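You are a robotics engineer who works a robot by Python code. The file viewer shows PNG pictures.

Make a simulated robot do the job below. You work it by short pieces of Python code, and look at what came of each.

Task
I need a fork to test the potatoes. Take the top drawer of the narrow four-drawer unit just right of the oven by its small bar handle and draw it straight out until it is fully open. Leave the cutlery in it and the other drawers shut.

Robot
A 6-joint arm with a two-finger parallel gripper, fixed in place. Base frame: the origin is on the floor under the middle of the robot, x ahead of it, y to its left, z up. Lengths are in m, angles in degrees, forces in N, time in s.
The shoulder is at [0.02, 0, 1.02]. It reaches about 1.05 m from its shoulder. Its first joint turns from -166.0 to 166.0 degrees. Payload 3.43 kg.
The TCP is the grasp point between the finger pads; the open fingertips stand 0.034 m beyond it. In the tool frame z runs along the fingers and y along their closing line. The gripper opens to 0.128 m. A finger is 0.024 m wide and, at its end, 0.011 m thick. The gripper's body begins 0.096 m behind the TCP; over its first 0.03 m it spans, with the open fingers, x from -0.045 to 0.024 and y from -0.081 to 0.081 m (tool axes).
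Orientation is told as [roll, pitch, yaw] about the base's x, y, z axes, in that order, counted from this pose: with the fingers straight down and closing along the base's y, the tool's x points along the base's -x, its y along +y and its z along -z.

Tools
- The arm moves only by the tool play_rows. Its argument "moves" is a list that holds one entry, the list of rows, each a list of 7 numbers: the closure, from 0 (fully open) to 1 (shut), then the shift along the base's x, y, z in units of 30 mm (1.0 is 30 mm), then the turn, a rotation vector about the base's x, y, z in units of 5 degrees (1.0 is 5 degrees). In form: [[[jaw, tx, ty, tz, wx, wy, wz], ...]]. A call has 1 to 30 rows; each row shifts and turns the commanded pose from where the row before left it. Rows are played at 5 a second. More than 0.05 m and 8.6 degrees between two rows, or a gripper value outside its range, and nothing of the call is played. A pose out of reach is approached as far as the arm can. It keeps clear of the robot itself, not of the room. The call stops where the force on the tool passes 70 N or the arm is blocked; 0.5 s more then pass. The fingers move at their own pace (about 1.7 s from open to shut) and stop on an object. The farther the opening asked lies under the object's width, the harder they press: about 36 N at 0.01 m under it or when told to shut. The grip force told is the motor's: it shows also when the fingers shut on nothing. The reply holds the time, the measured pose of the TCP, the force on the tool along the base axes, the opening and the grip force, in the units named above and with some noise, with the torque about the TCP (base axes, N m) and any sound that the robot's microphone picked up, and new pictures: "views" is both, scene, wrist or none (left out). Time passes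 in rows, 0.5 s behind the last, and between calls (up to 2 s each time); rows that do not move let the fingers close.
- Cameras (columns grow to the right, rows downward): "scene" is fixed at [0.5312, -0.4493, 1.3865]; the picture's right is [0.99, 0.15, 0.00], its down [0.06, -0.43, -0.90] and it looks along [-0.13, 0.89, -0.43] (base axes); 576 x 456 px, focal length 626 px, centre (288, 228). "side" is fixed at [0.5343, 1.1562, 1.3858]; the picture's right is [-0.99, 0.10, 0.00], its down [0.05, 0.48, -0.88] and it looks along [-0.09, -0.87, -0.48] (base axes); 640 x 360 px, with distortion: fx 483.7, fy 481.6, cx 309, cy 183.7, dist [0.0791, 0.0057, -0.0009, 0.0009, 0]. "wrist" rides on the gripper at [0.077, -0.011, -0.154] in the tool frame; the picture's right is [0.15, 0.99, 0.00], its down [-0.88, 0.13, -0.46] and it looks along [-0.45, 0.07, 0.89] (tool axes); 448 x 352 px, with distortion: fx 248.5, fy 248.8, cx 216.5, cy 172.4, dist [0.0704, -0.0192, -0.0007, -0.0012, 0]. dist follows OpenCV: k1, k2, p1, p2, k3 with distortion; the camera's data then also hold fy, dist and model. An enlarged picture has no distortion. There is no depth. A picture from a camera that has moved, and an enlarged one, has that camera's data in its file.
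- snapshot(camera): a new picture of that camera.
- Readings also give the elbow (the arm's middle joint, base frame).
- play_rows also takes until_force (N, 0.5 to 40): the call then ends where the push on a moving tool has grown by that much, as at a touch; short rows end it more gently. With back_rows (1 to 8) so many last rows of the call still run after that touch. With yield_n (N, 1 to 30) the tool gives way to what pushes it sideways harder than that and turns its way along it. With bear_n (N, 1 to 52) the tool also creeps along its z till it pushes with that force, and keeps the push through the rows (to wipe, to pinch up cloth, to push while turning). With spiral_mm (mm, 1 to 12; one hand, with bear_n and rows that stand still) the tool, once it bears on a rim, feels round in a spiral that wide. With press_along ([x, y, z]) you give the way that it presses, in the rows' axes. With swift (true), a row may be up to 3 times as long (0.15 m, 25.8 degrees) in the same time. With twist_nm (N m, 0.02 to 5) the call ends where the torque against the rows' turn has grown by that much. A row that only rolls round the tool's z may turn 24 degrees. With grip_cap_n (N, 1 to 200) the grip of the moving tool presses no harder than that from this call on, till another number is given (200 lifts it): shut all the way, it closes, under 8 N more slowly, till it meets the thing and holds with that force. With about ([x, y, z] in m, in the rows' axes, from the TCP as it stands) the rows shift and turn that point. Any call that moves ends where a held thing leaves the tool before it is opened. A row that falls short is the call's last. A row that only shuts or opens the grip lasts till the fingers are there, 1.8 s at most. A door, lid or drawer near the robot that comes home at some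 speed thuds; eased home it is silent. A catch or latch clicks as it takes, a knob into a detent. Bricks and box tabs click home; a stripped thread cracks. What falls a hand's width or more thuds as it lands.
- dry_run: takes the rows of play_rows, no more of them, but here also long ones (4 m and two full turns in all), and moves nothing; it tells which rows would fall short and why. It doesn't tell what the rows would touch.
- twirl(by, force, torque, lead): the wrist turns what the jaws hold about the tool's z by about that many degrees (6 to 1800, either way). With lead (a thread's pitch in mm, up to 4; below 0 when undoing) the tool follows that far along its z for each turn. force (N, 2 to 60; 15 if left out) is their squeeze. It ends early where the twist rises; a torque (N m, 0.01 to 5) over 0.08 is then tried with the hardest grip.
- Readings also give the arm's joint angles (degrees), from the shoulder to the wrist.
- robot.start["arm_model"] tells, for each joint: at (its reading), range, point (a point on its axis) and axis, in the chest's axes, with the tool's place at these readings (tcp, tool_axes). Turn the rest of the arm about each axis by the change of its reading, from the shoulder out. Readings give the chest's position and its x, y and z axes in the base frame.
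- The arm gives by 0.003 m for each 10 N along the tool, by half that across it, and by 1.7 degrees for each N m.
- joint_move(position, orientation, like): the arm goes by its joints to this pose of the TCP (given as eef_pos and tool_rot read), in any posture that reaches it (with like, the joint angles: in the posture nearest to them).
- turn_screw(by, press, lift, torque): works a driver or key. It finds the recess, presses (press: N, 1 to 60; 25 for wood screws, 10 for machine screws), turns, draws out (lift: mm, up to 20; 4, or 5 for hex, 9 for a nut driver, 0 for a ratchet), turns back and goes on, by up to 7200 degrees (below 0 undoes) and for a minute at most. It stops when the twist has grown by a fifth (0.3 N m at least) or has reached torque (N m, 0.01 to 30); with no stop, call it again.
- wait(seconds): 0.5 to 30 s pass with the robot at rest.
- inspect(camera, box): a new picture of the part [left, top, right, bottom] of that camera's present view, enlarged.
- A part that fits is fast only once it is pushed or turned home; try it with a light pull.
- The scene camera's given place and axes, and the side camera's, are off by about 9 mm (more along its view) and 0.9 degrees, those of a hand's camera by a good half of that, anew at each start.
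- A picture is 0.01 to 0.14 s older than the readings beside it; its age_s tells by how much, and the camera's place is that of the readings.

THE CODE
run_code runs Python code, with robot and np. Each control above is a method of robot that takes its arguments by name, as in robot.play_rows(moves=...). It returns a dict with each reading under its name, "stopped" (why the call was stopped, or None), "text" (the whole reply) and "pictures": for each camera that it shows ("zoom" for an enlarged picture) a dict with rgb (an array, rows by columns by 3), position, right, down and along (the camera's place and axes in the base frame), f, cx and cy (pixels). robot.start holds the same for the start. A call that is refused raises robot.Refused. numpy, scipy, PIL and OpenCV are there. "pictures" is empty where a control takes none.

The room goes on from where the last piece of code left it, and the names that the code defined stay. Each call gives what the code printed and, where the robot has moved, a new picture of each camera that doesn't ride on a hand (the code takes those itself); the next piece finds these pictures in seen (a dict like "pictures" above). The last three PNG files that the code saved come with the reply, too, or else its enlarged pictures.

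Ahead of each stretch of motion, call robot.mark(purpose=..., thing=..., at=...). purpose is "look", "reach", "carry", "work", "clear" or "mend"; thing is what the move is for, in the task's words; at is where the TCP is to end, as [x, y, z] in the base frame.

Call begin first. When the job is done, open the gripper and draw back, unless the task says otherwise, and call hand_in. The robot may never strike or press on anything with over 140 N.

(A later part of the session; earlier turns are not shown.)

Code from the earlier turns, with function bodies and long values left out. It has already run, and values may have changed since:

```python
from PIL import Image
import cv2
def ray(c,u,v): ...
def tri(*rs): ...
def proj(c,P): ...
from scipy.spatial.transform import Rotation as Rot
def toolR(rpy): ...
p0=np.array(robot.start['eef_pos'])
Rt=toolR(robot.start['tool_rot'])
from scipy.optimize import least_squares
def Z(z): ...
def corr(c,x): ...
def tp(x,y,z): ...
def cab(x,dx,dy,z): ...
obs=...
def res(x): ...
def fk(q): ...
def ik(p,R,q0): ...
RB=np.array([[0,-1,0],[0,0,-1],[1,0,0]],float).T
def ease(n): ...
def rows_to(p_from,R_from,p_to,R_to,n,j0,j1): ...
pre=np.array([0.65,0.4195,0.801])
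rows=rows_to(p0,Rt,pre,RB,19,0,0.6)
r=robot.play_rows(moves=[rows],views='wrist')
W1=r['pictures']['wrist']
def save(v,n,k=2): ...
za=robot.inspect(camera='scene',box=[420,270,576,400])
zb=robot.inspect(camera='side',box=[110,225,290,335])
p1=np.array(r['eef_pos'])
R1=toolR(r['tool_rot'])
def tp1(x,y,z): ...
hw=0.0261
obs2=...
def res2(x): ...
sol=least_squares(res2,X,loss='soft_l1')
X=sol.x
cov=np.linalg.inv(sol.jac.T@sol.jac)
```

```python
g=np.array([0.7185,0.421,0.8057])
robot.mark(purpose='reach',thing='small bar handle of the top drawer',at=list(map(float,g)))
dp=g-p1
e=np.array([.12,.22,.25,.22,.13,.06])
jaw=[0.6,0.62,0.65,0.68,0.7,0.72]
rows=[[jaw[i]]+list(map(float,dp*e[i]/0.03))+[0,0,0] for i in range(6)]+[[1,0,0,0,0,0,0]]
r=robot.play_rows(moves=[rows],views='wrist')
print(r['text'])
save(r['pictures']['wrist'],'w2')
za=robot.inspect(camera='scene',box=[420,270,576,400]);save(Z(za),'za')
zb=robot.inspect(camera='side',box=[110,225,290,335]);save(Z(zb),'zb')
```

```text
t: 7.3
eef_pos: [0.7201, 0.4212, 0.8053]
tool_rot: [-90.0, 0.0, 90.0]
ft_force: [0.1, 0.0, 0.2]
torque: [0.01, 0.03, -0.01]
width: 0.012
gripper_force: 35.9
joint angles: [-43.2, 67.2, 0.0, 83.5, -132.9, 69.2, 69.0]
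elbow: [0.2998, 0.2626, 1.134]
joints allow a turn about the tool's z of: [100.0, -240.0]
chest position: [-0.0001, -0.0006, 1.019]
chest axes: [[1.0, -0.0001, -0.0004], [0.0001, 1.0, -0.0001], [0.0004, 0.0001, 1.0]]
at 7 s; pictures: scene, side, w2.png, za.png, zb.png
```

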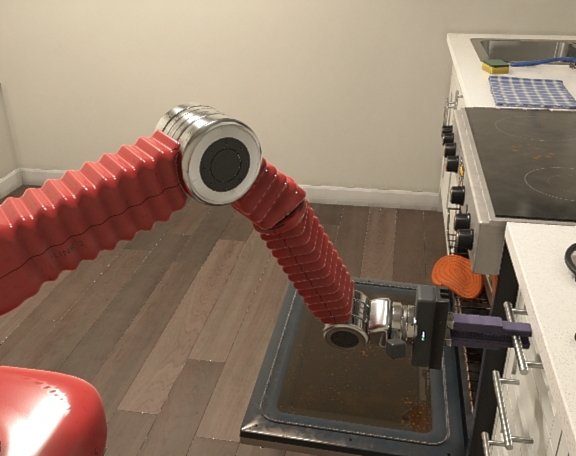

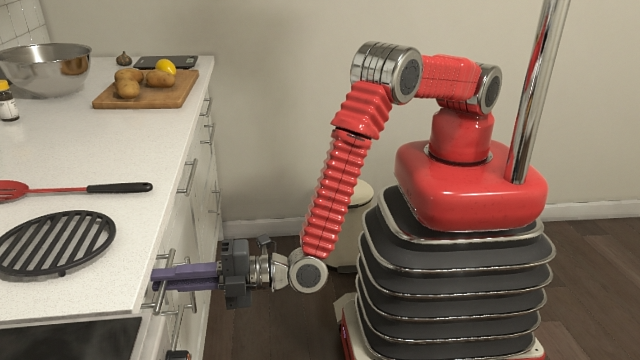

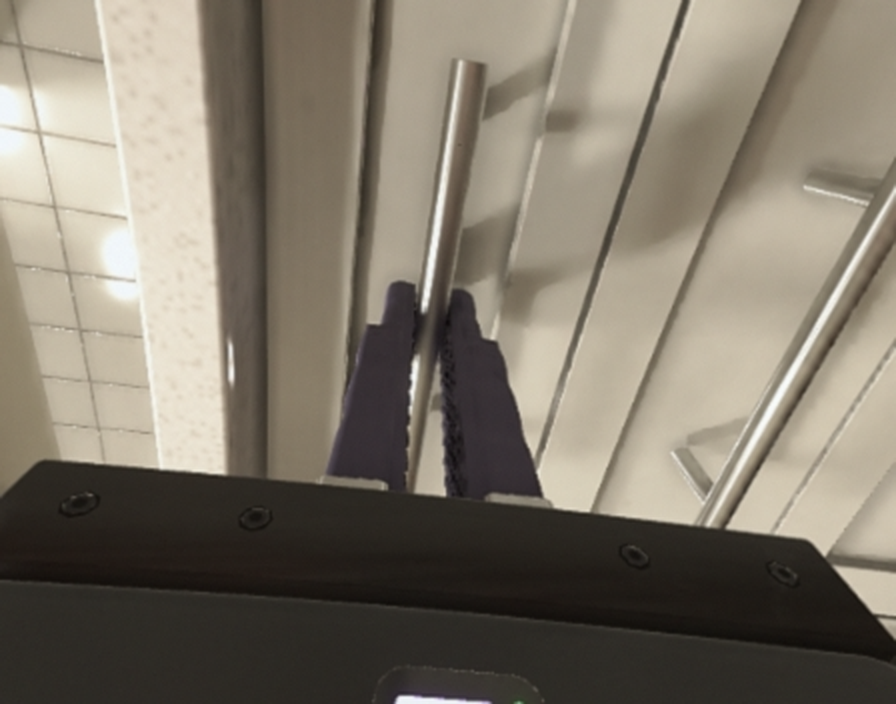

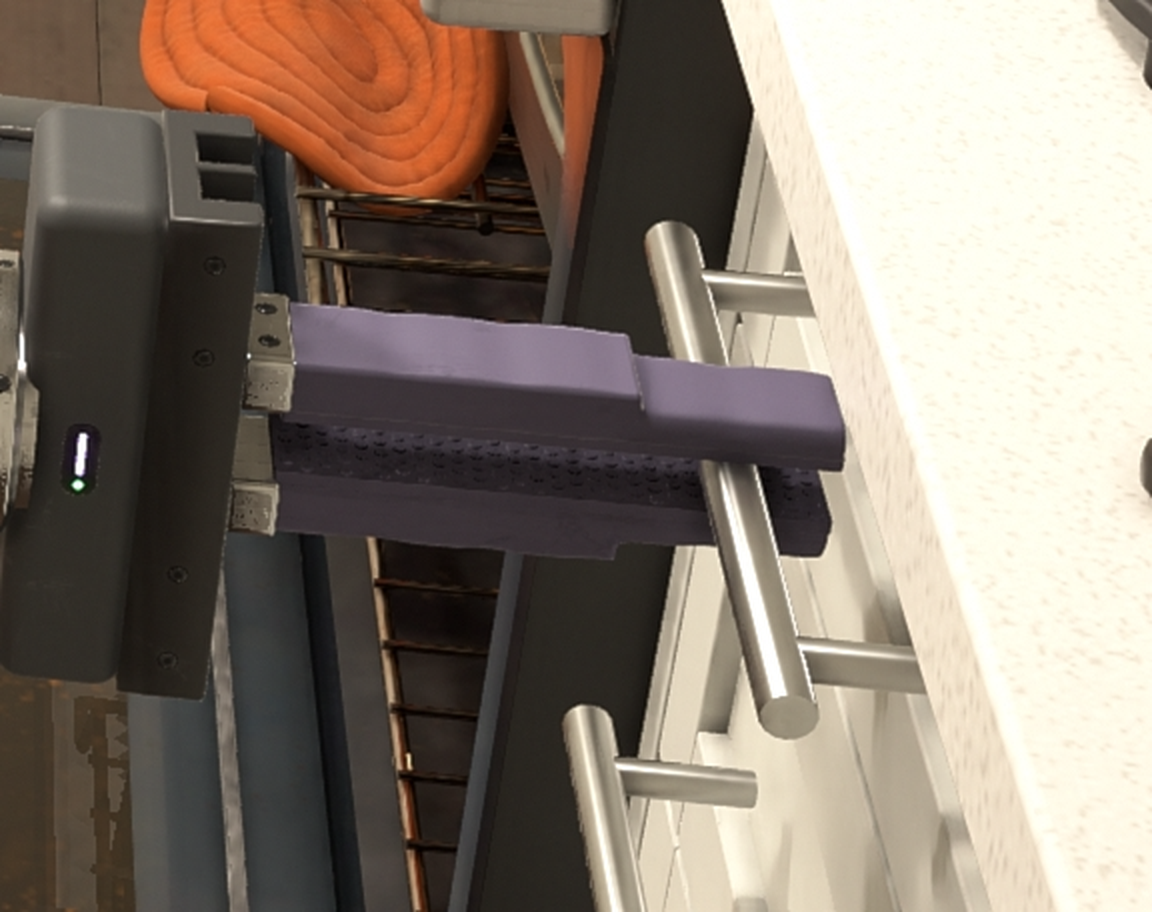

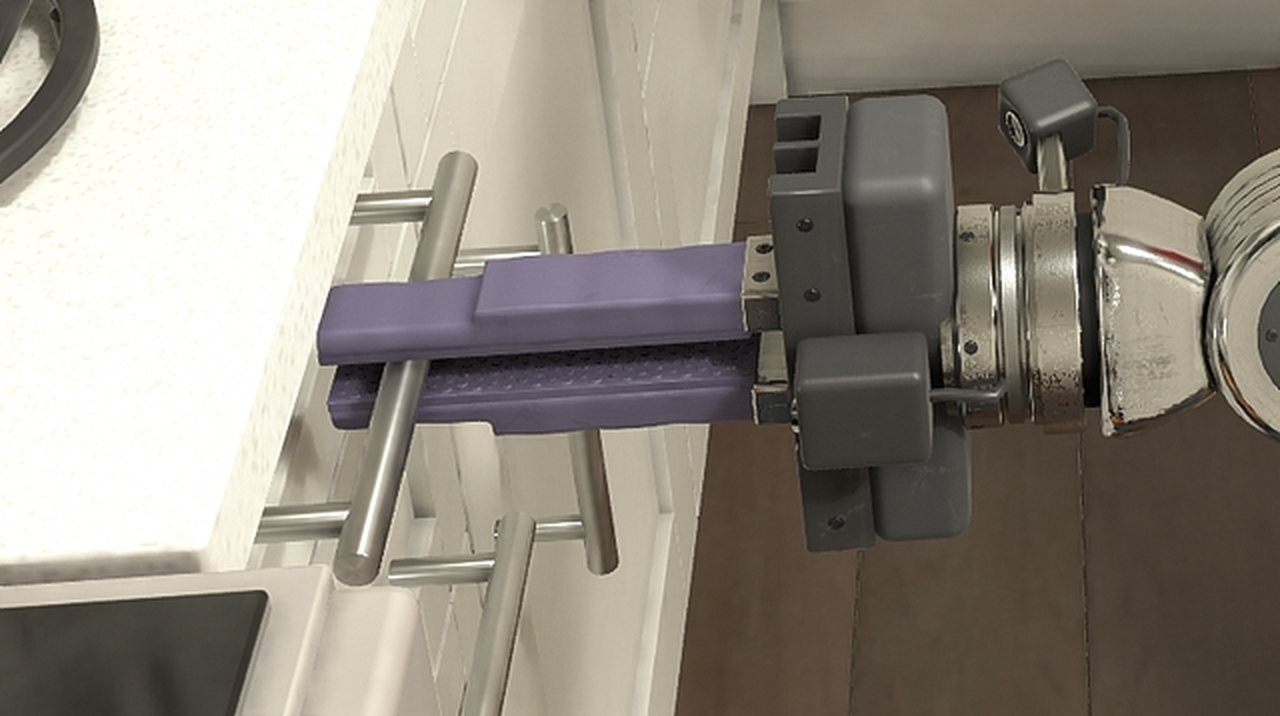

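```python
pg=np.array(r['eef_pos'])
robot.mark(purpose='work',thing='top drawer of the narrow four-drawer unit',at=[0.32,0.421,0.805])
e=ease(18)
rows=[[1,float(-0.24*k/0.03),0,0,0,0,0] for k in e]
r=robot.play_rows(moves=[rows],yield_n=8,views='wrist')
print(r['text'])
save(r['pictures']['wrist'],'w3')
```

```text
t: 11.3
eef_pos: [0.4815, 0.4204, 0.8056]
tool_rot: [-89.9, 0.0, 89.9]
ft_force: [2.8, -2.1, -0.1]
torque: [-0.02, 0.12, -0.07]
width: 0.012
gripper_force: 36.4
joint angles: [-63.7, 58.3, 0.0, 111.6, -115.9, 85.5, 81.0]
elbow: [0.1799, 0.3238, 1.1938]
joints allow a turn about the tool's z of: [90.0, -250.0]
chest position: [-0.0001, -0.0006, 1.019]
chest axes: [[1.0, -0.0001, -0.0004], [0.0001, 1.0, -0.0001], [0.0004, 0.0001, 1.0]]
at 11 s; pictures: scene, side, w3.png
```

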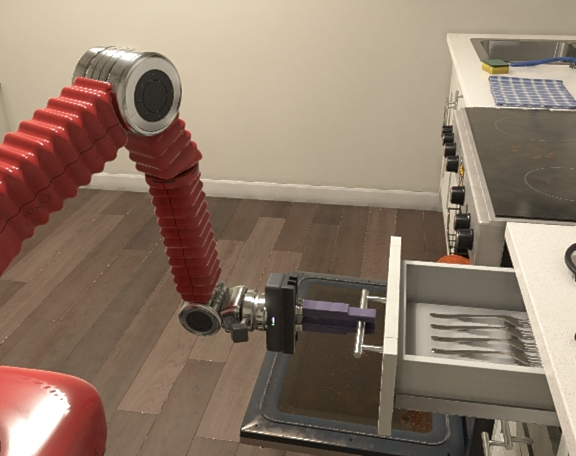

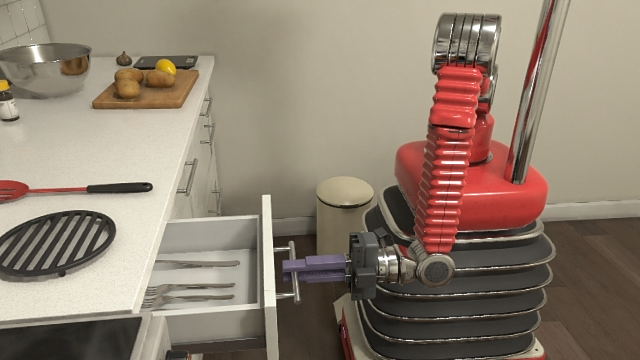

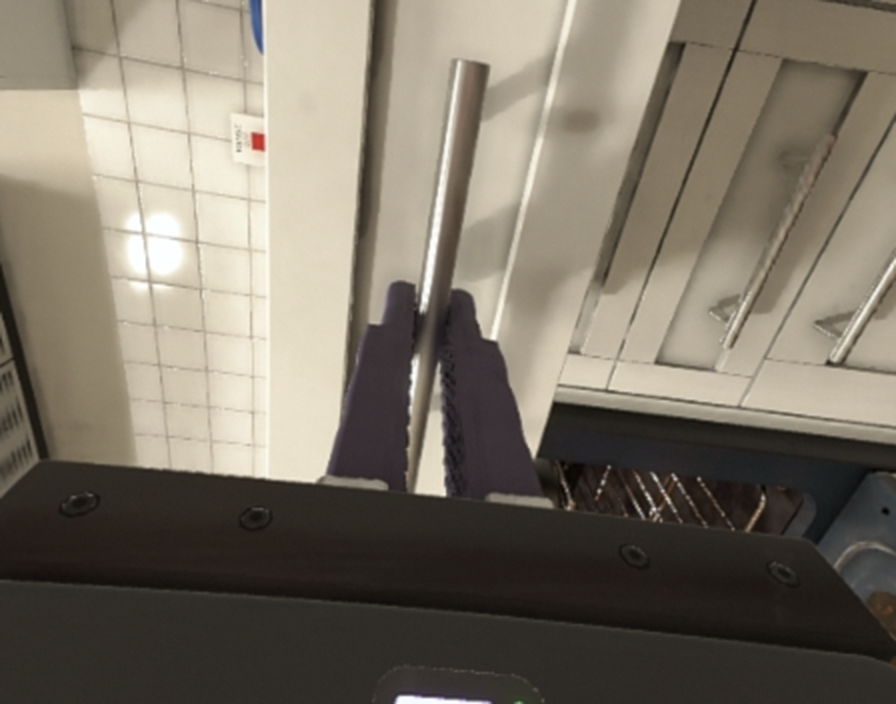

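```python
rows=[[1,float(-0.228/30/0.03),float(-0.0005/30/0.03),0,0,0,0]]*30
r=robot.play_rows(moves=[rows],until_force=9,views='wrist')
print(r['text'],r['stopped'])
print('out',pg[0]-r['eef_pos'][0])
save(r['pictures']['wrist'],'w4')
```

```text
t: 20.6
eef_pos: [0.2519, 0.4221, 0.8057]
tool_rot: [-89.8, 0.1, 89.6]
ft_force: [0.9, 1.5, 1.2]
torque: [-0.03, 0.14, -0.05]
width: 0.012
gripper_force: 35.6
joint angles: [-92.7, 56.8, 0.0, 119.3, -87.1, 90.1, 86.1]
elbow: [0.0049, 0.3545, 1.2035]
joints allow a turn about the tool's z of: [80.0, -250.0]
chest position: [-0.0004, -0.0006, 1.019]
chest axes: [[1.0, 0.0, -0.0001], [0.0, 1.0, -0.0001], [0.0001, 0.0001, 1.0]] None
out 0.46819999999999995
at 21 s; pictures: scene, side, w4.png
```

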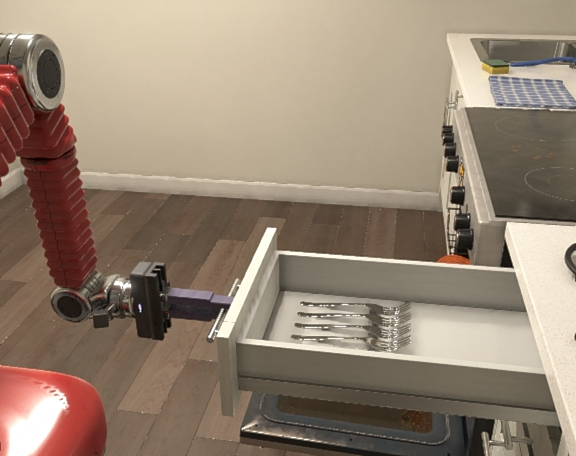

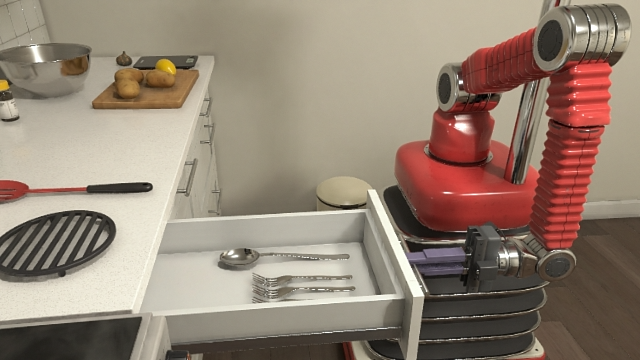

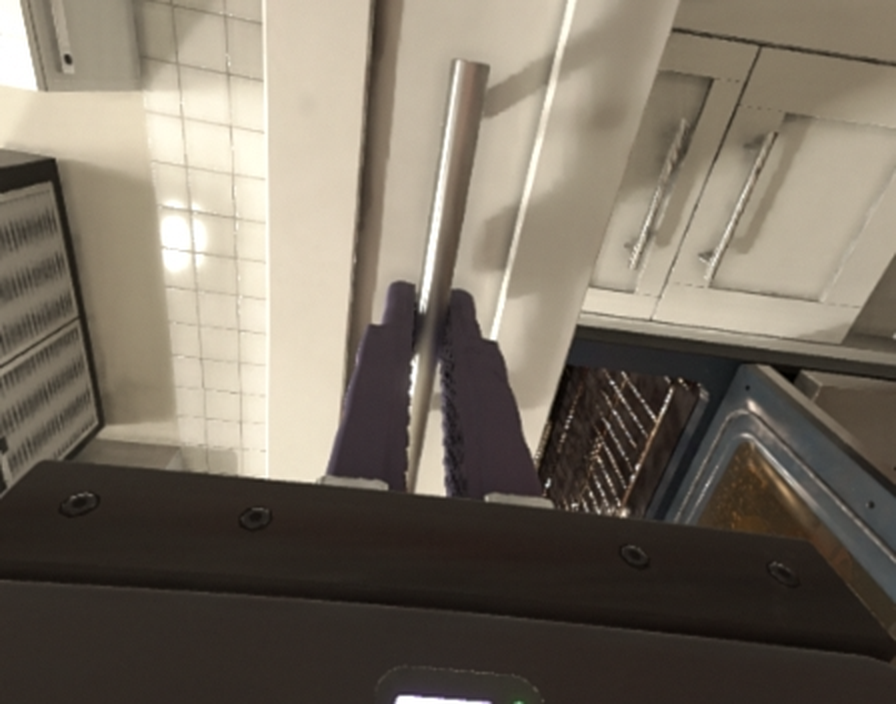

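```python
pc=np.array(r['eef_pos']);off=np.array([0.010,0,0])
for tilt,yaw in((0,0),(20,0),(30,0),(40,0),(50,0),(60,0),(75,0),(0,-30),(0,-45),(30,-30)):
    Rr=Rot.from_euler('y',tilt,degrees=True)*Rot.from_euler('z',yaw,degrees=True)
    d=off-Rr.apply(off)
    rows=[[1]+list(map(float,d/0.03/4))+list(map(float,np.degrees(Rr.as_rotvec())/5/4))]*4+[[1,-0.01/0.03,0,0,0,0,0]]*20
    t=robot.dry_run(moves=[rows])['text']
    print(tilt,yaw,t[t.find('('):] if '(' in t else t)
za=robot.inspect(camera='scene',box=[380,230,576,456]);save(Z(za),'za')
zb=robot.inspect(camera='side',box=[110,200,400,360]);save(Z(zb),'zb')
zc=robot.inspect(camera='side',box=[340,0,640,360]);save(Z(zc),'zc')
```

```text
0 0 (row 6: the arm would meet the robot's body; short by 0.01 m and 0.0 degrees; no clear posture reaches the last pose from here)
20 0 (row 7: the arm would meet the robot's body; short by 0.004 m and 0.0 degrees; no clear posture reaches the last pose from here)
30 0 (row 9: the arm would meet the robot's body; short by 0.005 m and 0.0 degrees; no clear posture reaches the last pose from here)
40 0 (row 12: the arm would meet the robot's body; short by 0.008 m and 0.0 degrees; no clear posture reaches the last pose from here)
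50 0 (row 12: the arm would meet the robot's body; short by 0.006 m and 0.0 degrees; no clear posture reaches the last pose from here; it does with the tool turned by [-16.0, 21.0, -14.0] degrees about the base axes)
60 0 (row 16: the arm would meet the robot's body; short by 0.011 m and 0.0 degrees; no clear posture reaches the last pose from here; it does with the tool turned by [-18.0, 21.0, -11.0] degrees about the base axes)
75 0 (row 22: the arm would meet the robot's body; short by 0.008 m and 0.0 degrees; no clear posture reaches the last pose from here; it does with the tool turned by [-10.0, 11.0, -3.0] degrees about the base axes)
0 -30 (row 10: the arm would meet the robot's body; short by 0.005 m and 0.0 degrees; no clear posture reaches the last pose from here)
0 -45 (row 15: the arm would meet the robot's body; short by 0.009 m and 0.0 degrees; no clear posture reaches the last pose from here)
30 -30 (row 13: the arm would meet the robot's body; short by 0.004 m and 0.0 degrees; no clear posture reaches the last pose from here)
at 21 s; pictures: scene, side, za.png, zb.png, zc.png
```

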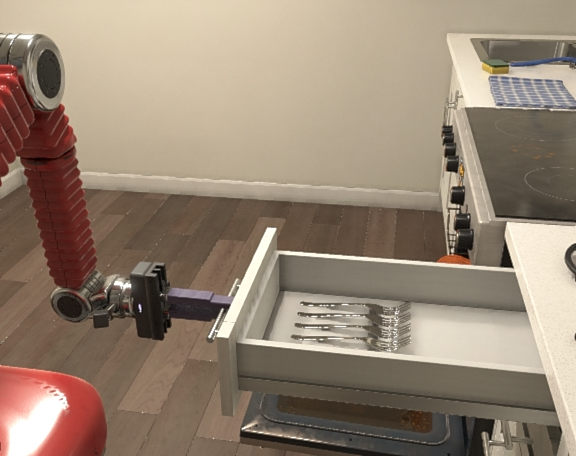

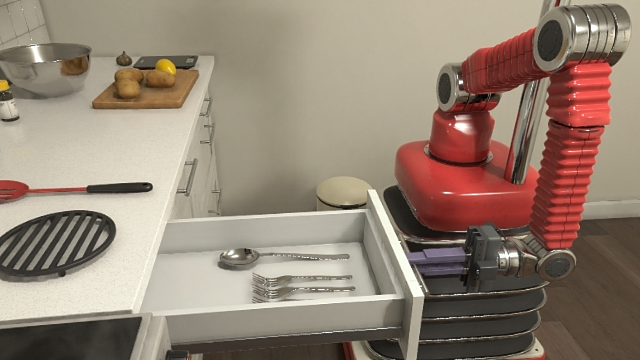

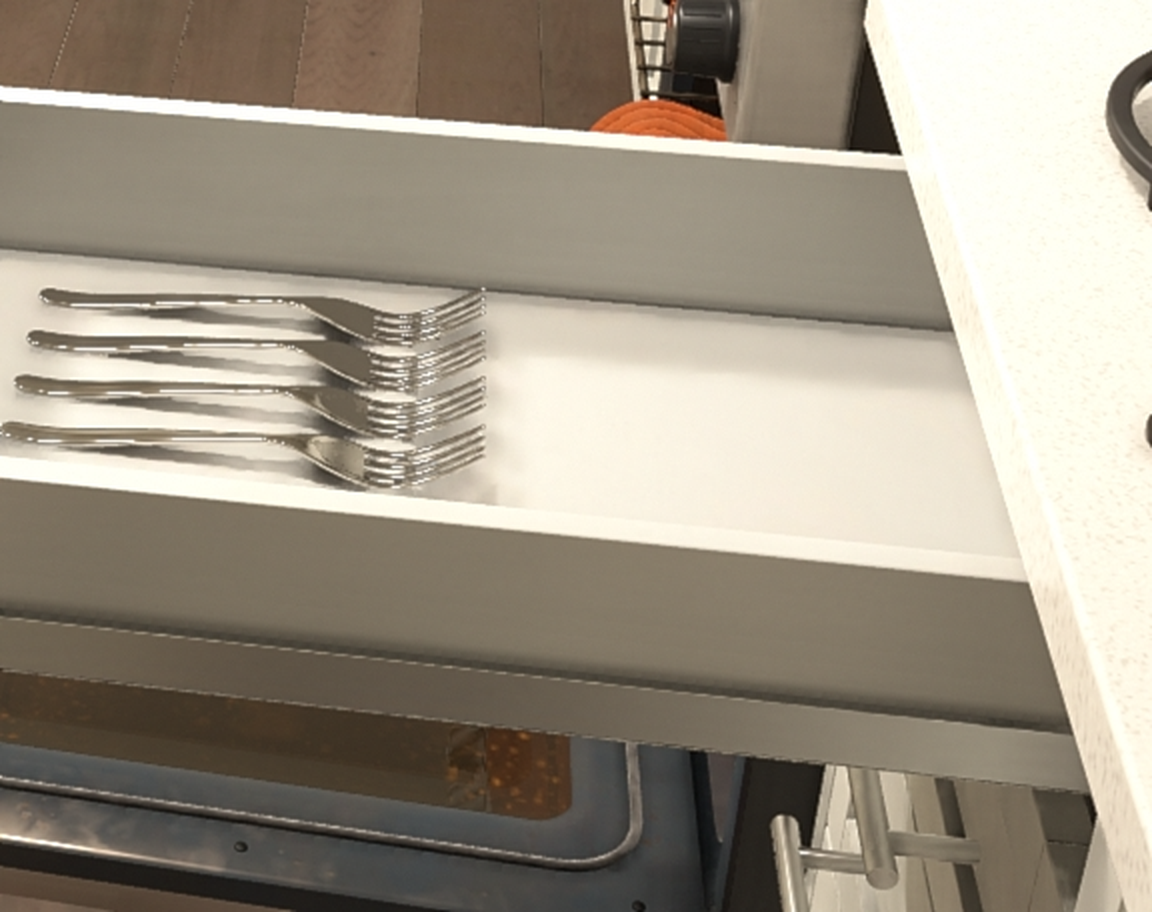

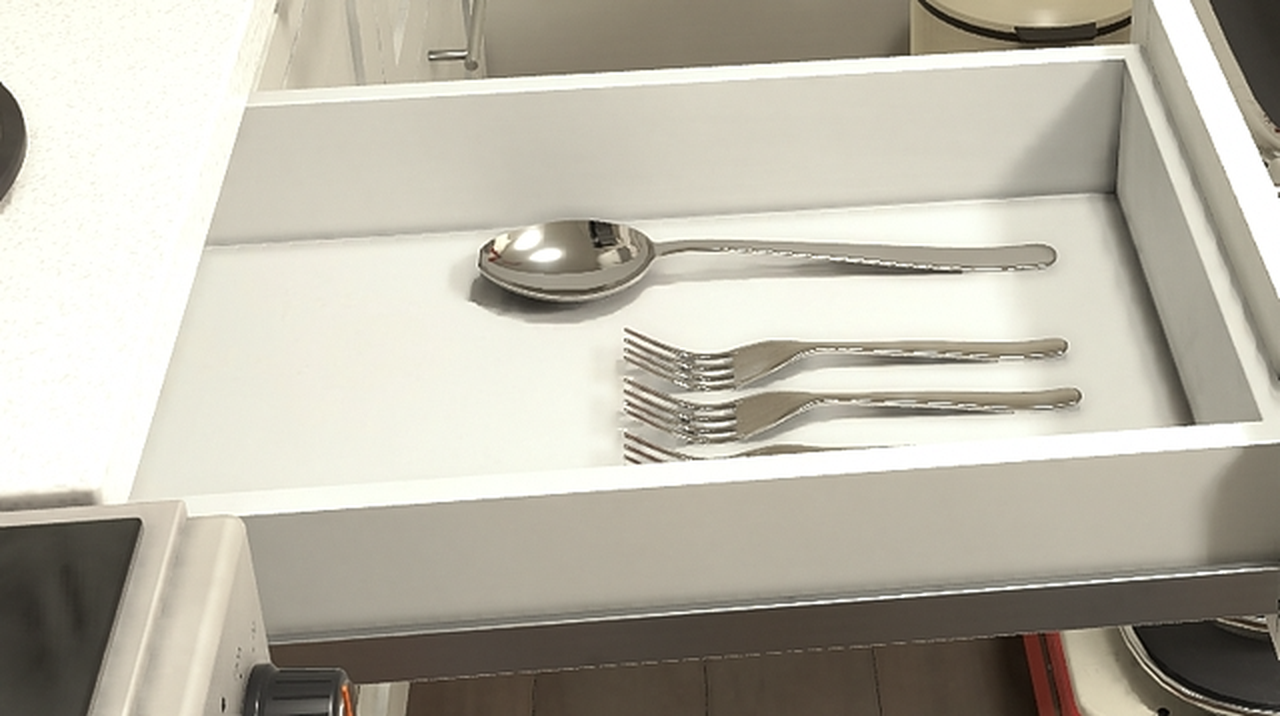

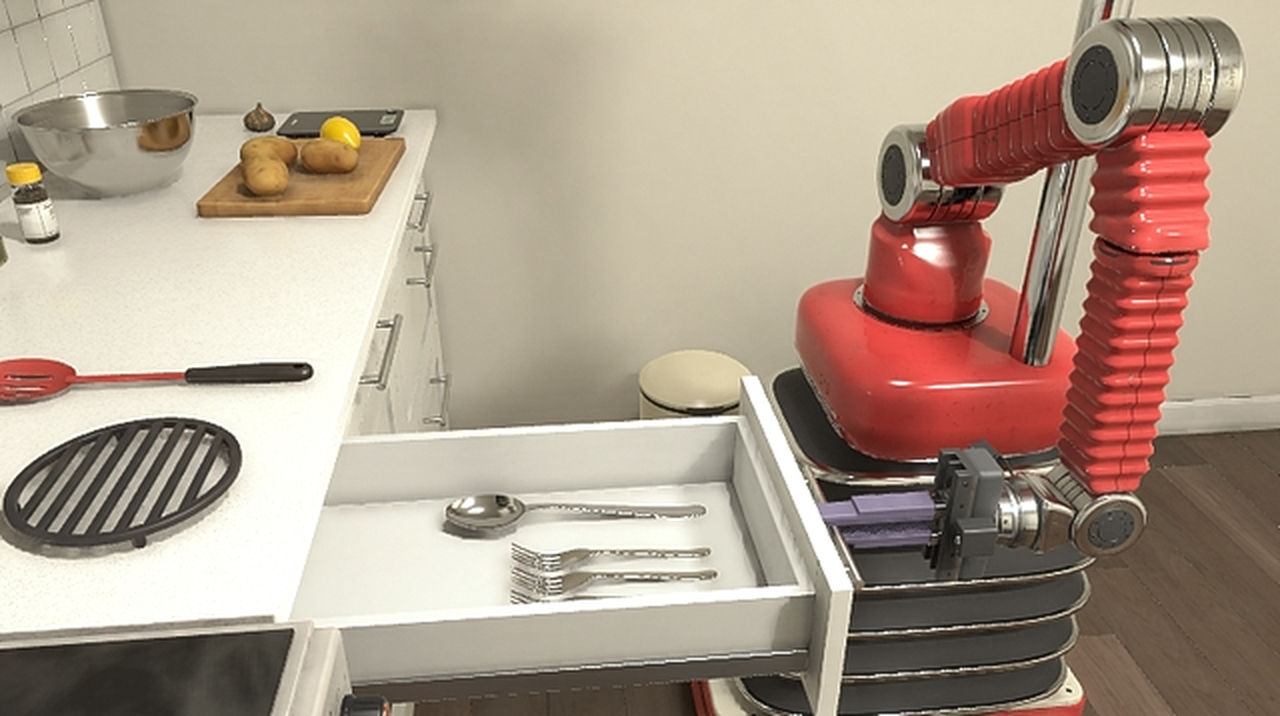

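```python
off=np.array([0.011,0,0])
th=np.minimum(np.cumsum([2,3]+[4]*28),58.0)
bx=-0.003*np.arange(1,31)
P=[np.zeros(3)]+[np.array([b_,0,0])+off-Rot.from_euler('y',t_,degrees=True).apply(off) for b_,t_ in zip(bx,th)]
T=np.r_[0,th]
rows=[[1]+list(map(float,(P[i+1]-P[i])/0.03))+[0,float((T[i+1]-T[i])/5),0] for i in range(30)]
t=robot.dry_run(moves=[rows])['text'];print(t)
if 'would fall short' not in t or t.startswith('no'):
    robot.mark(purpose='work',thing='top drawer of the narrow four-drawer unit',at=[0.22,0.421,0.813])
    r=robot.play_rows(moves=[rows],until_force=10,views='wrist')
    print(r['text'],r['stopped'])
    Rn=toolR(r['tool_rot']);print(Rn[:,2],'bar',np.array(r['eef_pos'])+Rn[:,2]*0.011)
    save(r['pictures']['wrist'],'w5')
    za=robot.inspect(camera='scene',box=[60,200,320,420]);save(Z(za),'za')
    zb=robot.inspect(camera='side',box=[340,170,600,340]);save(Z(zb),'zb')
```

```text
every row is in reach
t: 22.0
eef_pos: [0.2429, 0.4211, 0.8063]
tool_rot: [-82.3, 0.0, 89.7]
ft_force: [1.8, 0.4, 0.5]
torque: [-0.02, -0.01, 0.01]
width: 0.0112
gripper_force: 35.9
joint angles: [-93.5, 51.6, 0.0, 121.8, -85.3, 82.8, 83.4]
elbow: [0.0011, 0.334, 1.2351]
joints allow a turn about the tool's z of: [80.0, -250.0]
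chest position: [-0.0004, -0.0006, 1.019]
chest axes: [[1.0, 0.0, -0.0001], [0.0, 1.0, -0.0001], [0.0001, 0.0001, 1.0]]
stopped in row 5: the force on the tool changed by as much as was asked; the commanded pose now lies on the row's line, as far along as the tool got stopped in row 5: the force on the tool changed by as much as was asked; the commanded pose now lies on the row's line, as far along as the tool got
[ 0.991  -0.0052 -0.134 ] bar [0.2538 0.421  0.8048]
at 22 s; pictures: scene, side, w5.png, za.png, zb.png
```

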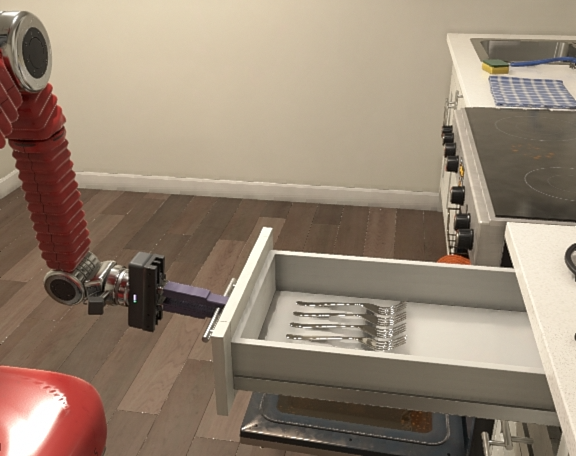

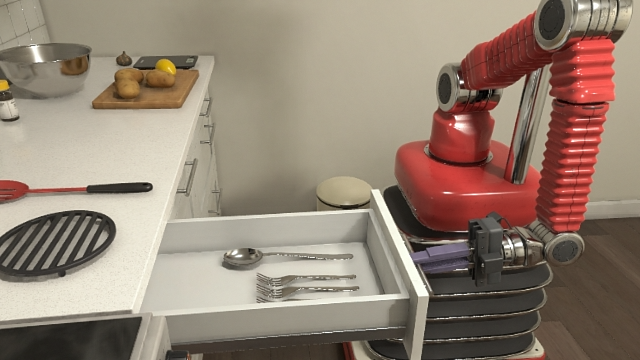

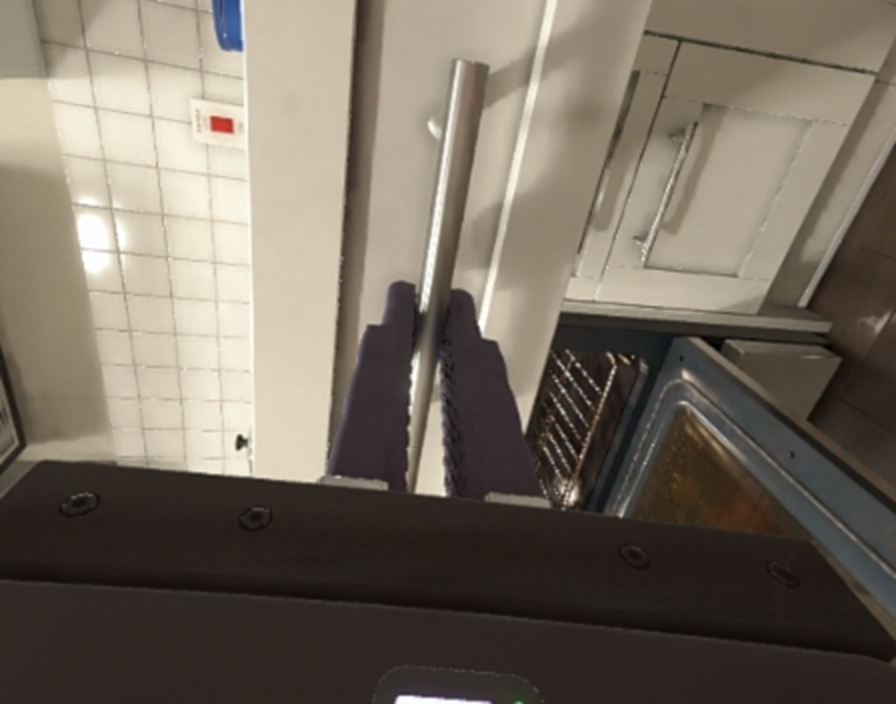

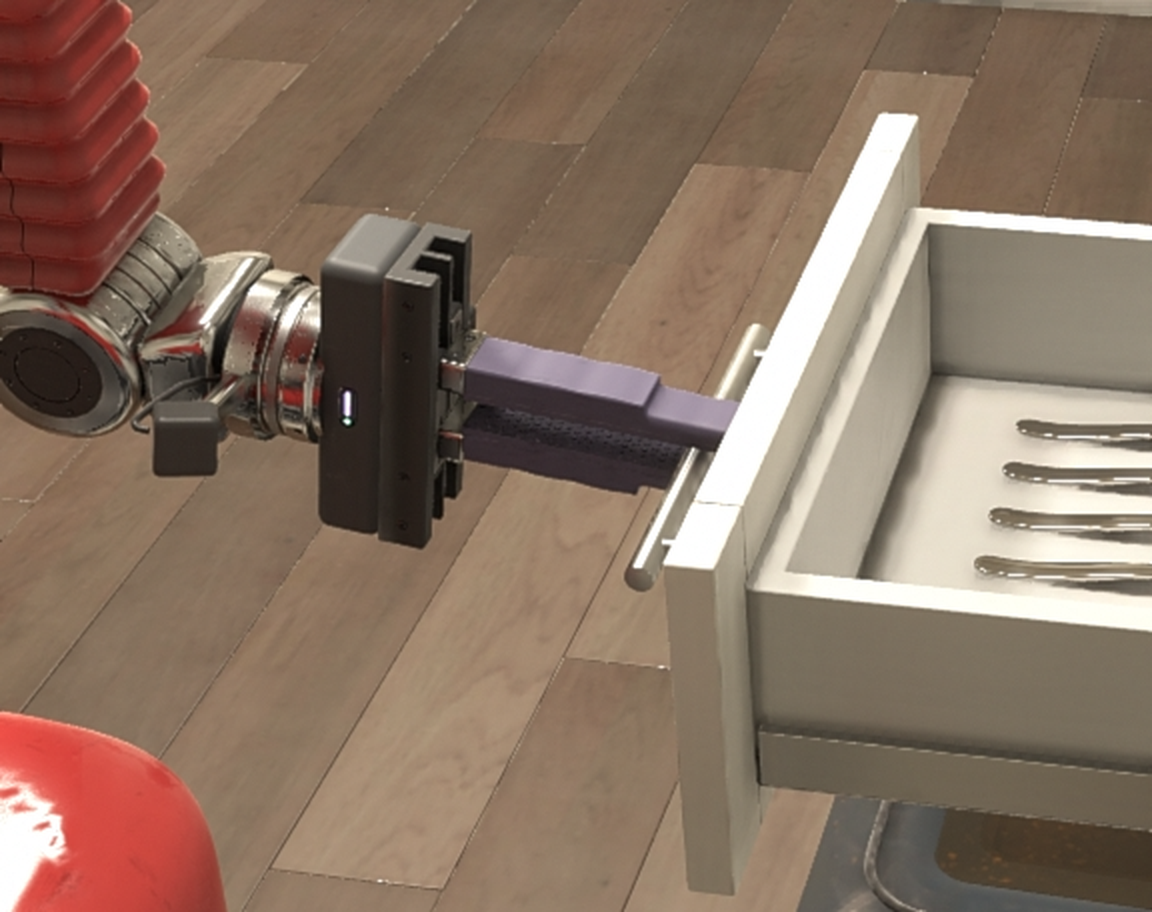

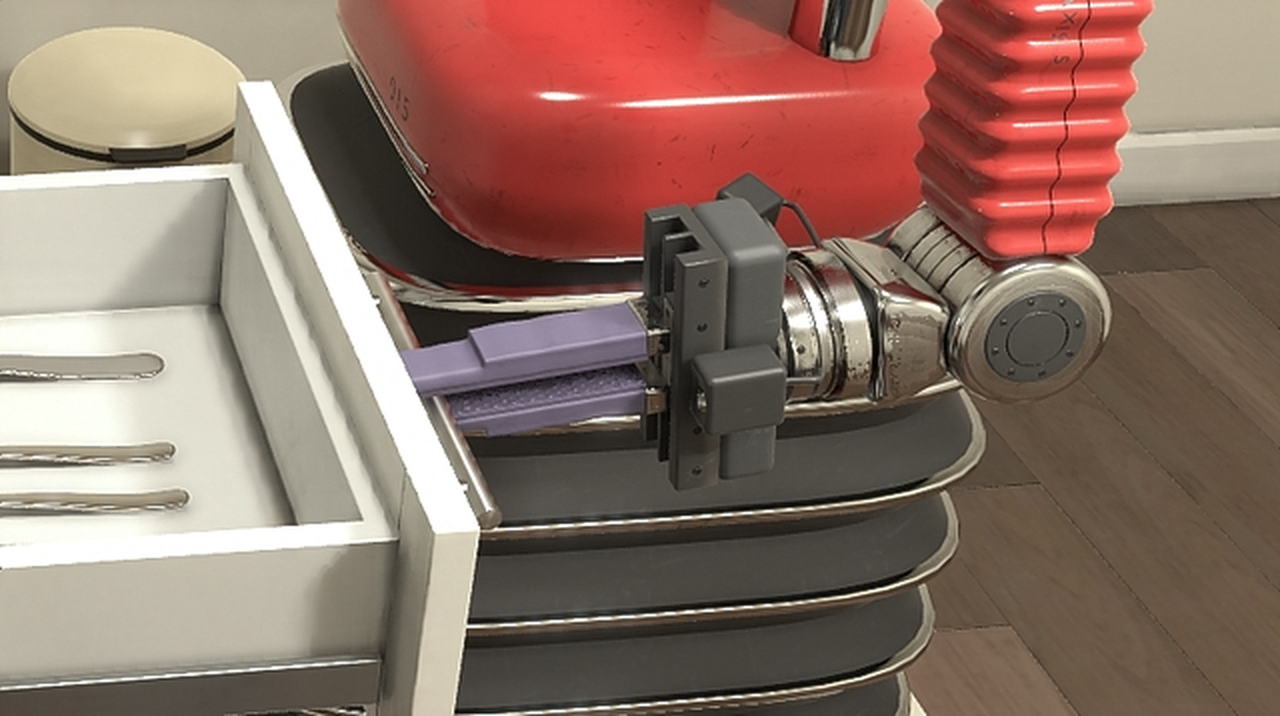

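```python
off=Rn[:,2]*0.010
th=np.cumsum([2,3.5,4.5,4.5,4.5,4.5,4,3,1.8])
P=[np.zeros(3)]+[off-Rot.from_euler('y',t_,degrees=True).apply(off) for t_ in th]
T=np.r_[0,th]
rows=[[1]+list(map(float,(P[i+1]-P[i])/0.03))+[0,float((T[i+1]-T[i])/5),0] for i in range(len(th))]
rows2=[[1,-0.003/0.03,0,0,0,0,0]]*15
t=robot.dry_run(moves=[rows+rows2])['text'];print(t)
if 'every row' in t:
    r=robot.play_rows(moves=[rows])
    print(r['text'])
    Rn=toolR(r['tool_rot']);print(Rn[:,2],'bar',np.array(r['eef_pos'])+Rn[:,2]*0.010)
    if r['stopped'] is None and r['width']>0.008 and np.linalg.norm(r['ft_force'])<20:
        r=robot.play_rows(moves=[rows2],until_force=12)
        print(r['text'])
        Rn=toolR(r['tool_rot']);print(Rn[:,2],'bar',np.array(r['eef_pos'])+Rn[:,2]*0.010)
    save(robot.snapshot(camera='wrist')['pictures']['wrist'],'w6')
    za=robot.inspect(camera='scene',box=[60,200,320,420]);save(Z(za),'za')
    zb=robot.inspect(camera='side',box=[340,170,600,340]);save(Z(zb),'zb')
```

```text
every row is in reach
t: 24.1
eef_pos: [0.245, 0.4216, 0.8131]
tool_rot: [-50.6, 0.2, 89.7]
ft_force: [2.7, 0.5, 2.8]
torque: [-0.17, -0.25, -0.01]
width: 0.0113
gripper_force: 36.1
joint angles: [-85.8, 32.1, 0.0, 127.4, -77.2, 52.3, 63.5]
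elbow: [0.0372, 0.2459, 1.3382]
joints allow a turn about the tool's z of: [110.0, -230.0]
chest position: [-0.0004, -0.0006, 1.019]
chest axes: [[1.0, 0.0, -0.0001], [0.0, 1.0, 0.0], [0.0001, 0.0, 1.0]]
[ 0.7727 -0.0063 -0.6347] bar [0.2527 0.4215 0.8068]
t: 25.2
eef_pos: [0.2449, 0.4216, 0.8132]
tool_rot: [-50.4, 0.2, 89.7]
ft_force: [1.6, -0.1, 6.0]
torque: [-0.31, -0.12, -0.26]
width: 0.0113
gripper_force: 35.9
joint angles: [-85.8, 32.0, 0.0, 127.4, -77.1, 52.1, 63.3]
elbow: [0.0372, 0.2459, 1.3382]
joints allow a turn about the tool's z of: [110.0, -230.0]
chest position: [-0.0005, -0.0007, 1.019]
chest axes: [[1.0, 0.0, -0.0001], [0.0, 1.0, 0.0], [0.0001, 0.0, 1.0]]
stopped in row 3: the force on the tool changed by as much as was asked; the commanded pose now lies on the row's line, as far along as the tool got
[ 0.7705 -0.0063 -0.6374] bar [0.2526 0.4215 0.8068]
at 25 s; pictures: scene, side, w6.png, za.png, zb.png
```

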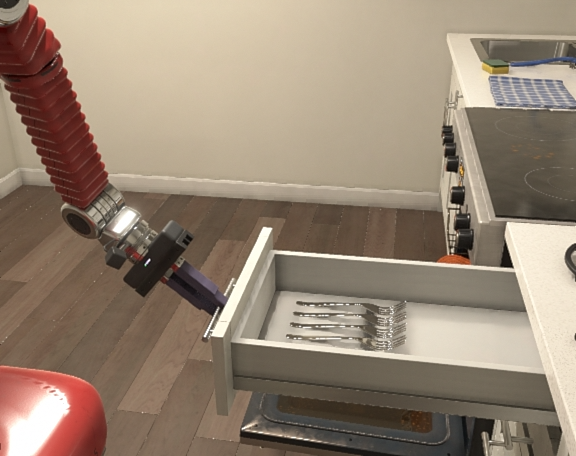

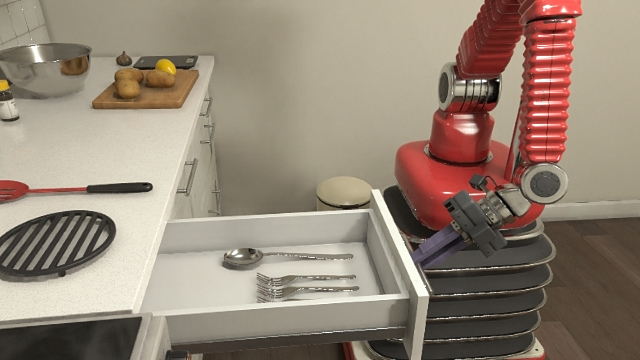

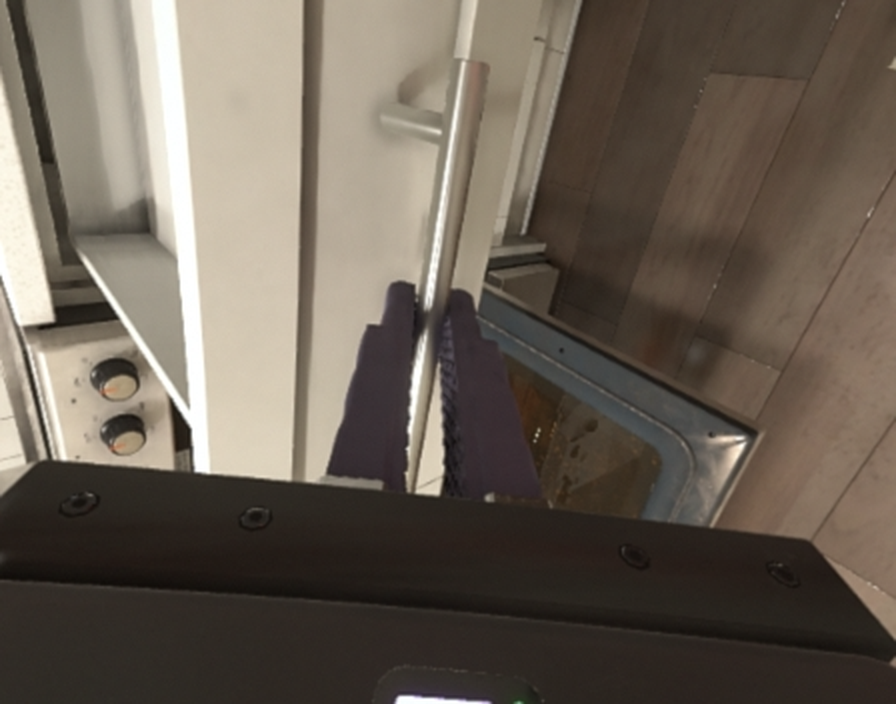

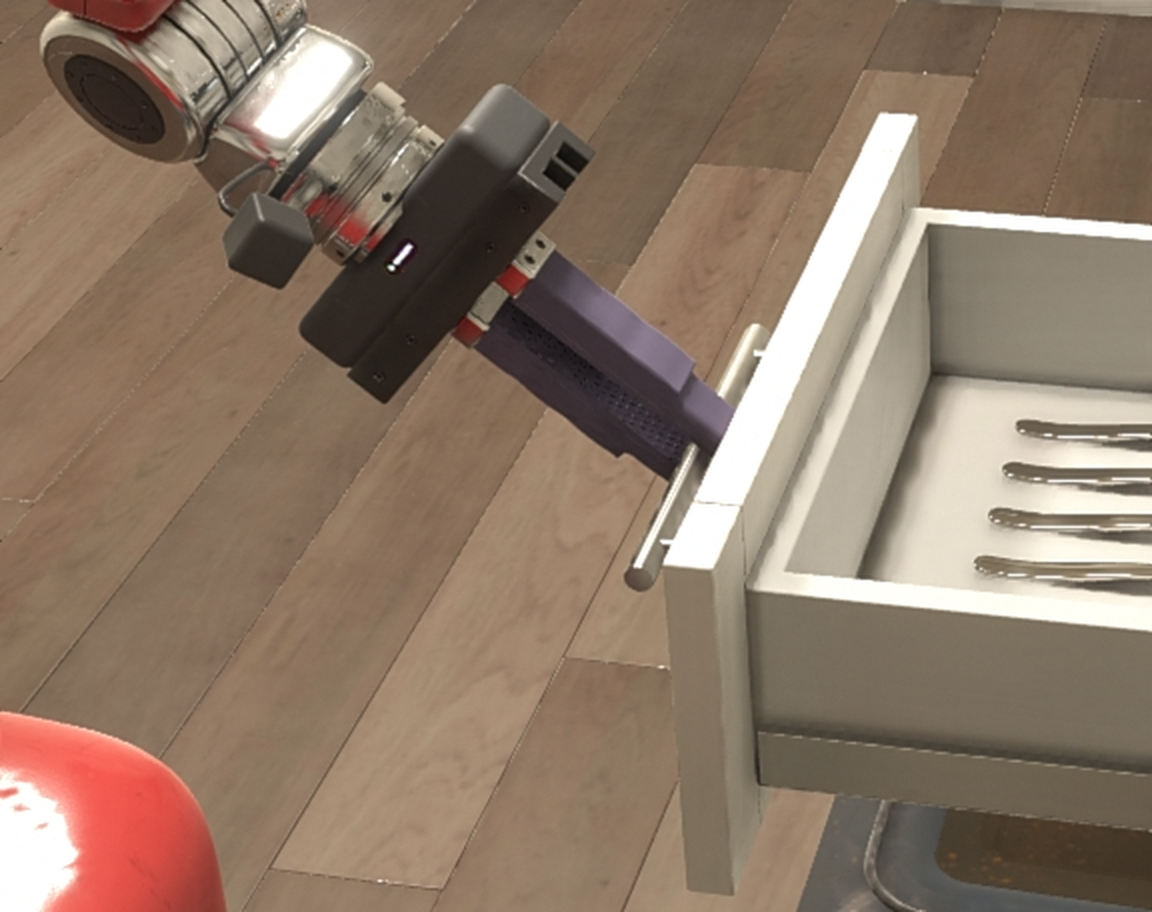

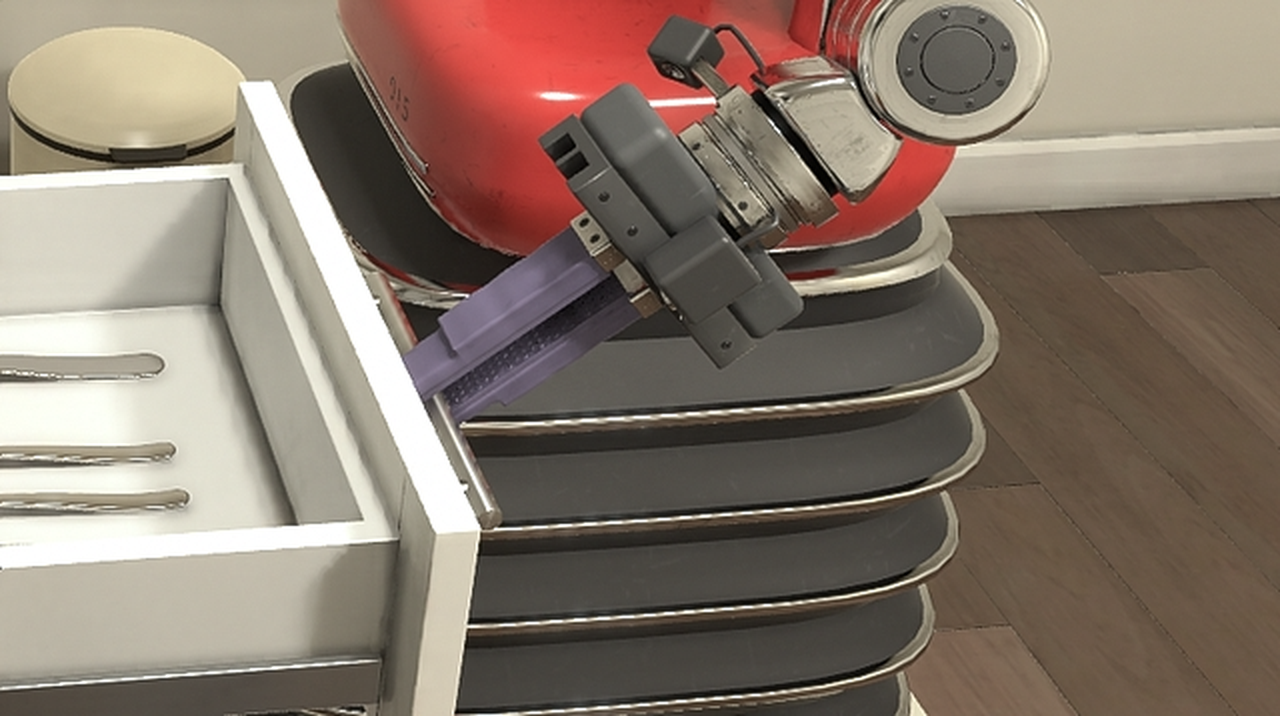

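```python
pc=np.array(r['eef_pos']);Rn=toolR(r['tool_rot']);zt=Rn[:,2]
bar=np.array([0.2528,0.4215,0.806])
pts=[pc-zt*s for s in (0.004,0.012,0.023,0.036)]
A_=pts[-1];B_=A_-zt*0.03;C_=np.array([0.19,0.4216,0.965])
for s in (0.22,0.42,0.58,0.72,0.83,0.92,0.975,1.0):
    pts.append((1-s)**2*A_+2*s*(1-s)*B_+s*s*C_)
pitch=[0,0,0,0,3,7.5,12.5,17.5,22,26,28.5,30]
jaw=[0.87,0.83,0.78,0.7,0.6,0.5,0.38,0.26,0.14,0.03,0,0]
rows=[[0.87,0,0,0,0,0,0]];pp=pc;tt=0
for p_,t_,j_ in zip(pts,pitch,jaw):
    rows.append([j_]+list(map(float,(p_-pp)/0.03))+[0,(t_-tt)/5,0]);pp=p_;tt=t_
    R_=Rot.from_euler('y',t_,degrees=True).as_matrix()@Rn
    c=p_+R_@np.array([0,-(0.064*(1-j_)+0.011),0.034])
    print(p_.round(3),'upper tip rel. bar',(c-bar).round(3))
print(robot.dry_run(moves=[rows])['text'])
```

```text
[0.242 0.422 0.816] upper tip rel. bar [ 0.028 -0.     0.003]
[0.236 0.422 0.821] upper tip rel. bar [ 0.023 -0.     0.01 ]
[0.227 0.422 0.828] upper tip rel. bar [0.017 0.    0.02 ]
[0.217 0.422 0.836] upper tip rel. bar [0.01  0.    0.032]
[0.208 0.422 0.849] upper tip rel. bar [0.005 0.    0.047]
[0.201 0.422 0.868] upper tip rel. bar [0.003 0.    0.067]
[0.197 0.422 0.889] upper tip rel. bar [0.005 0.    0.087]
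[0.194 0.422 0.911] upper tip rel. bar [0.008 0.    0.108]
[0.192 0.422 0.93 ] upper tip rel. bar [ 0.013 -0.     0.126]
[0.191 0.422 0.948] upper tip rel. bar [ 0.019 -0.     0.141]
[0.19  0.422 0.96 ] upper tip rel. bar [ 0.02 -0.    0.15]
[0.19  0.422 0.965] upper tip rel. bar [ 0.019 -0.     0.153]
every row is in reach
at 25 s; pictures: scene, side
```

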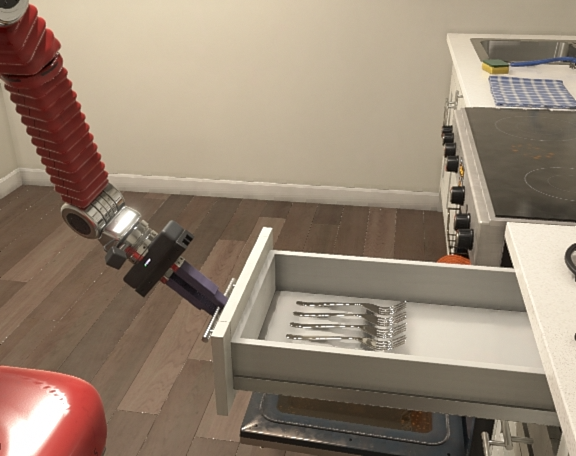

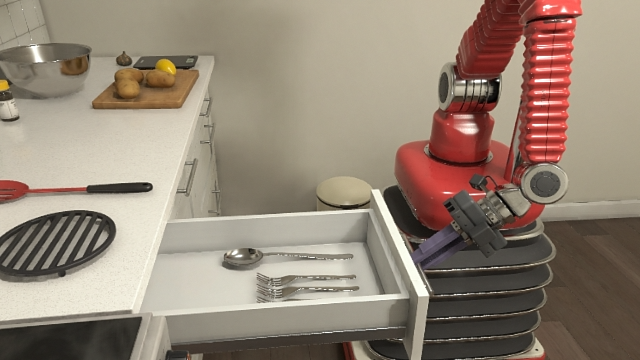

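```python
robot.mark(purpose='clear',thing='small bar handle of the top drawer',at=[0.19,0.4216,0.965])
za0=Z(za)['rgb'].copy()
r=robot.play_rows(moves=[rows],views='wrist')
print(r['text'])
save(r['pictures']['wrist'],'w7')
za=robot.inspect(camera='scene',box=[60,200,320,420]);save(Z(za),'za')
f=lambda im:cv2.cvtColor(im[270:456,320:560],cv2.COLOR_RGB2GRAY).astype(np.float32)
print('drawer shift px',cv2.phaseCorrelate(f(za0),f(Z(za)['rgb'])))
zb=robot.inspect(camera='scene',box=[440,280,576,456]);save(Z(zb),'zb')
```

```text
t: 29.6
eef_pos: [0.1906, 0.4219, 0.9622]
tool_rot: [-19.8, 0.3, 89.9]
ft_force: [-0.3, -0.9, 0.2]
torque: [0.04, 0.01, -0.02]
width: 0.1278
gripper_force: 0.0
joint angles: [-78.4, 6.9, 0.0, 120.3, -25.0, 51.8, 3.9]
elbow: [0.0378, 0.087, 1.4088]
joints allow a turn about the tool's z of: [160.0, -170.0]
chest position: [-0.0004, -0.0006, 1.019]
chest axes: [[1.0, 0.0, -0.0001], [0.0, 1.0, -0.0001], [0.0001, 0.0001, 1.0]]
drawer shift px ((-0.037569306426689764, 0.0012723891390749031), 0.9688108117216163)
at 30 s; pictures: scene, side, w7.png, za.png, zb.png
```

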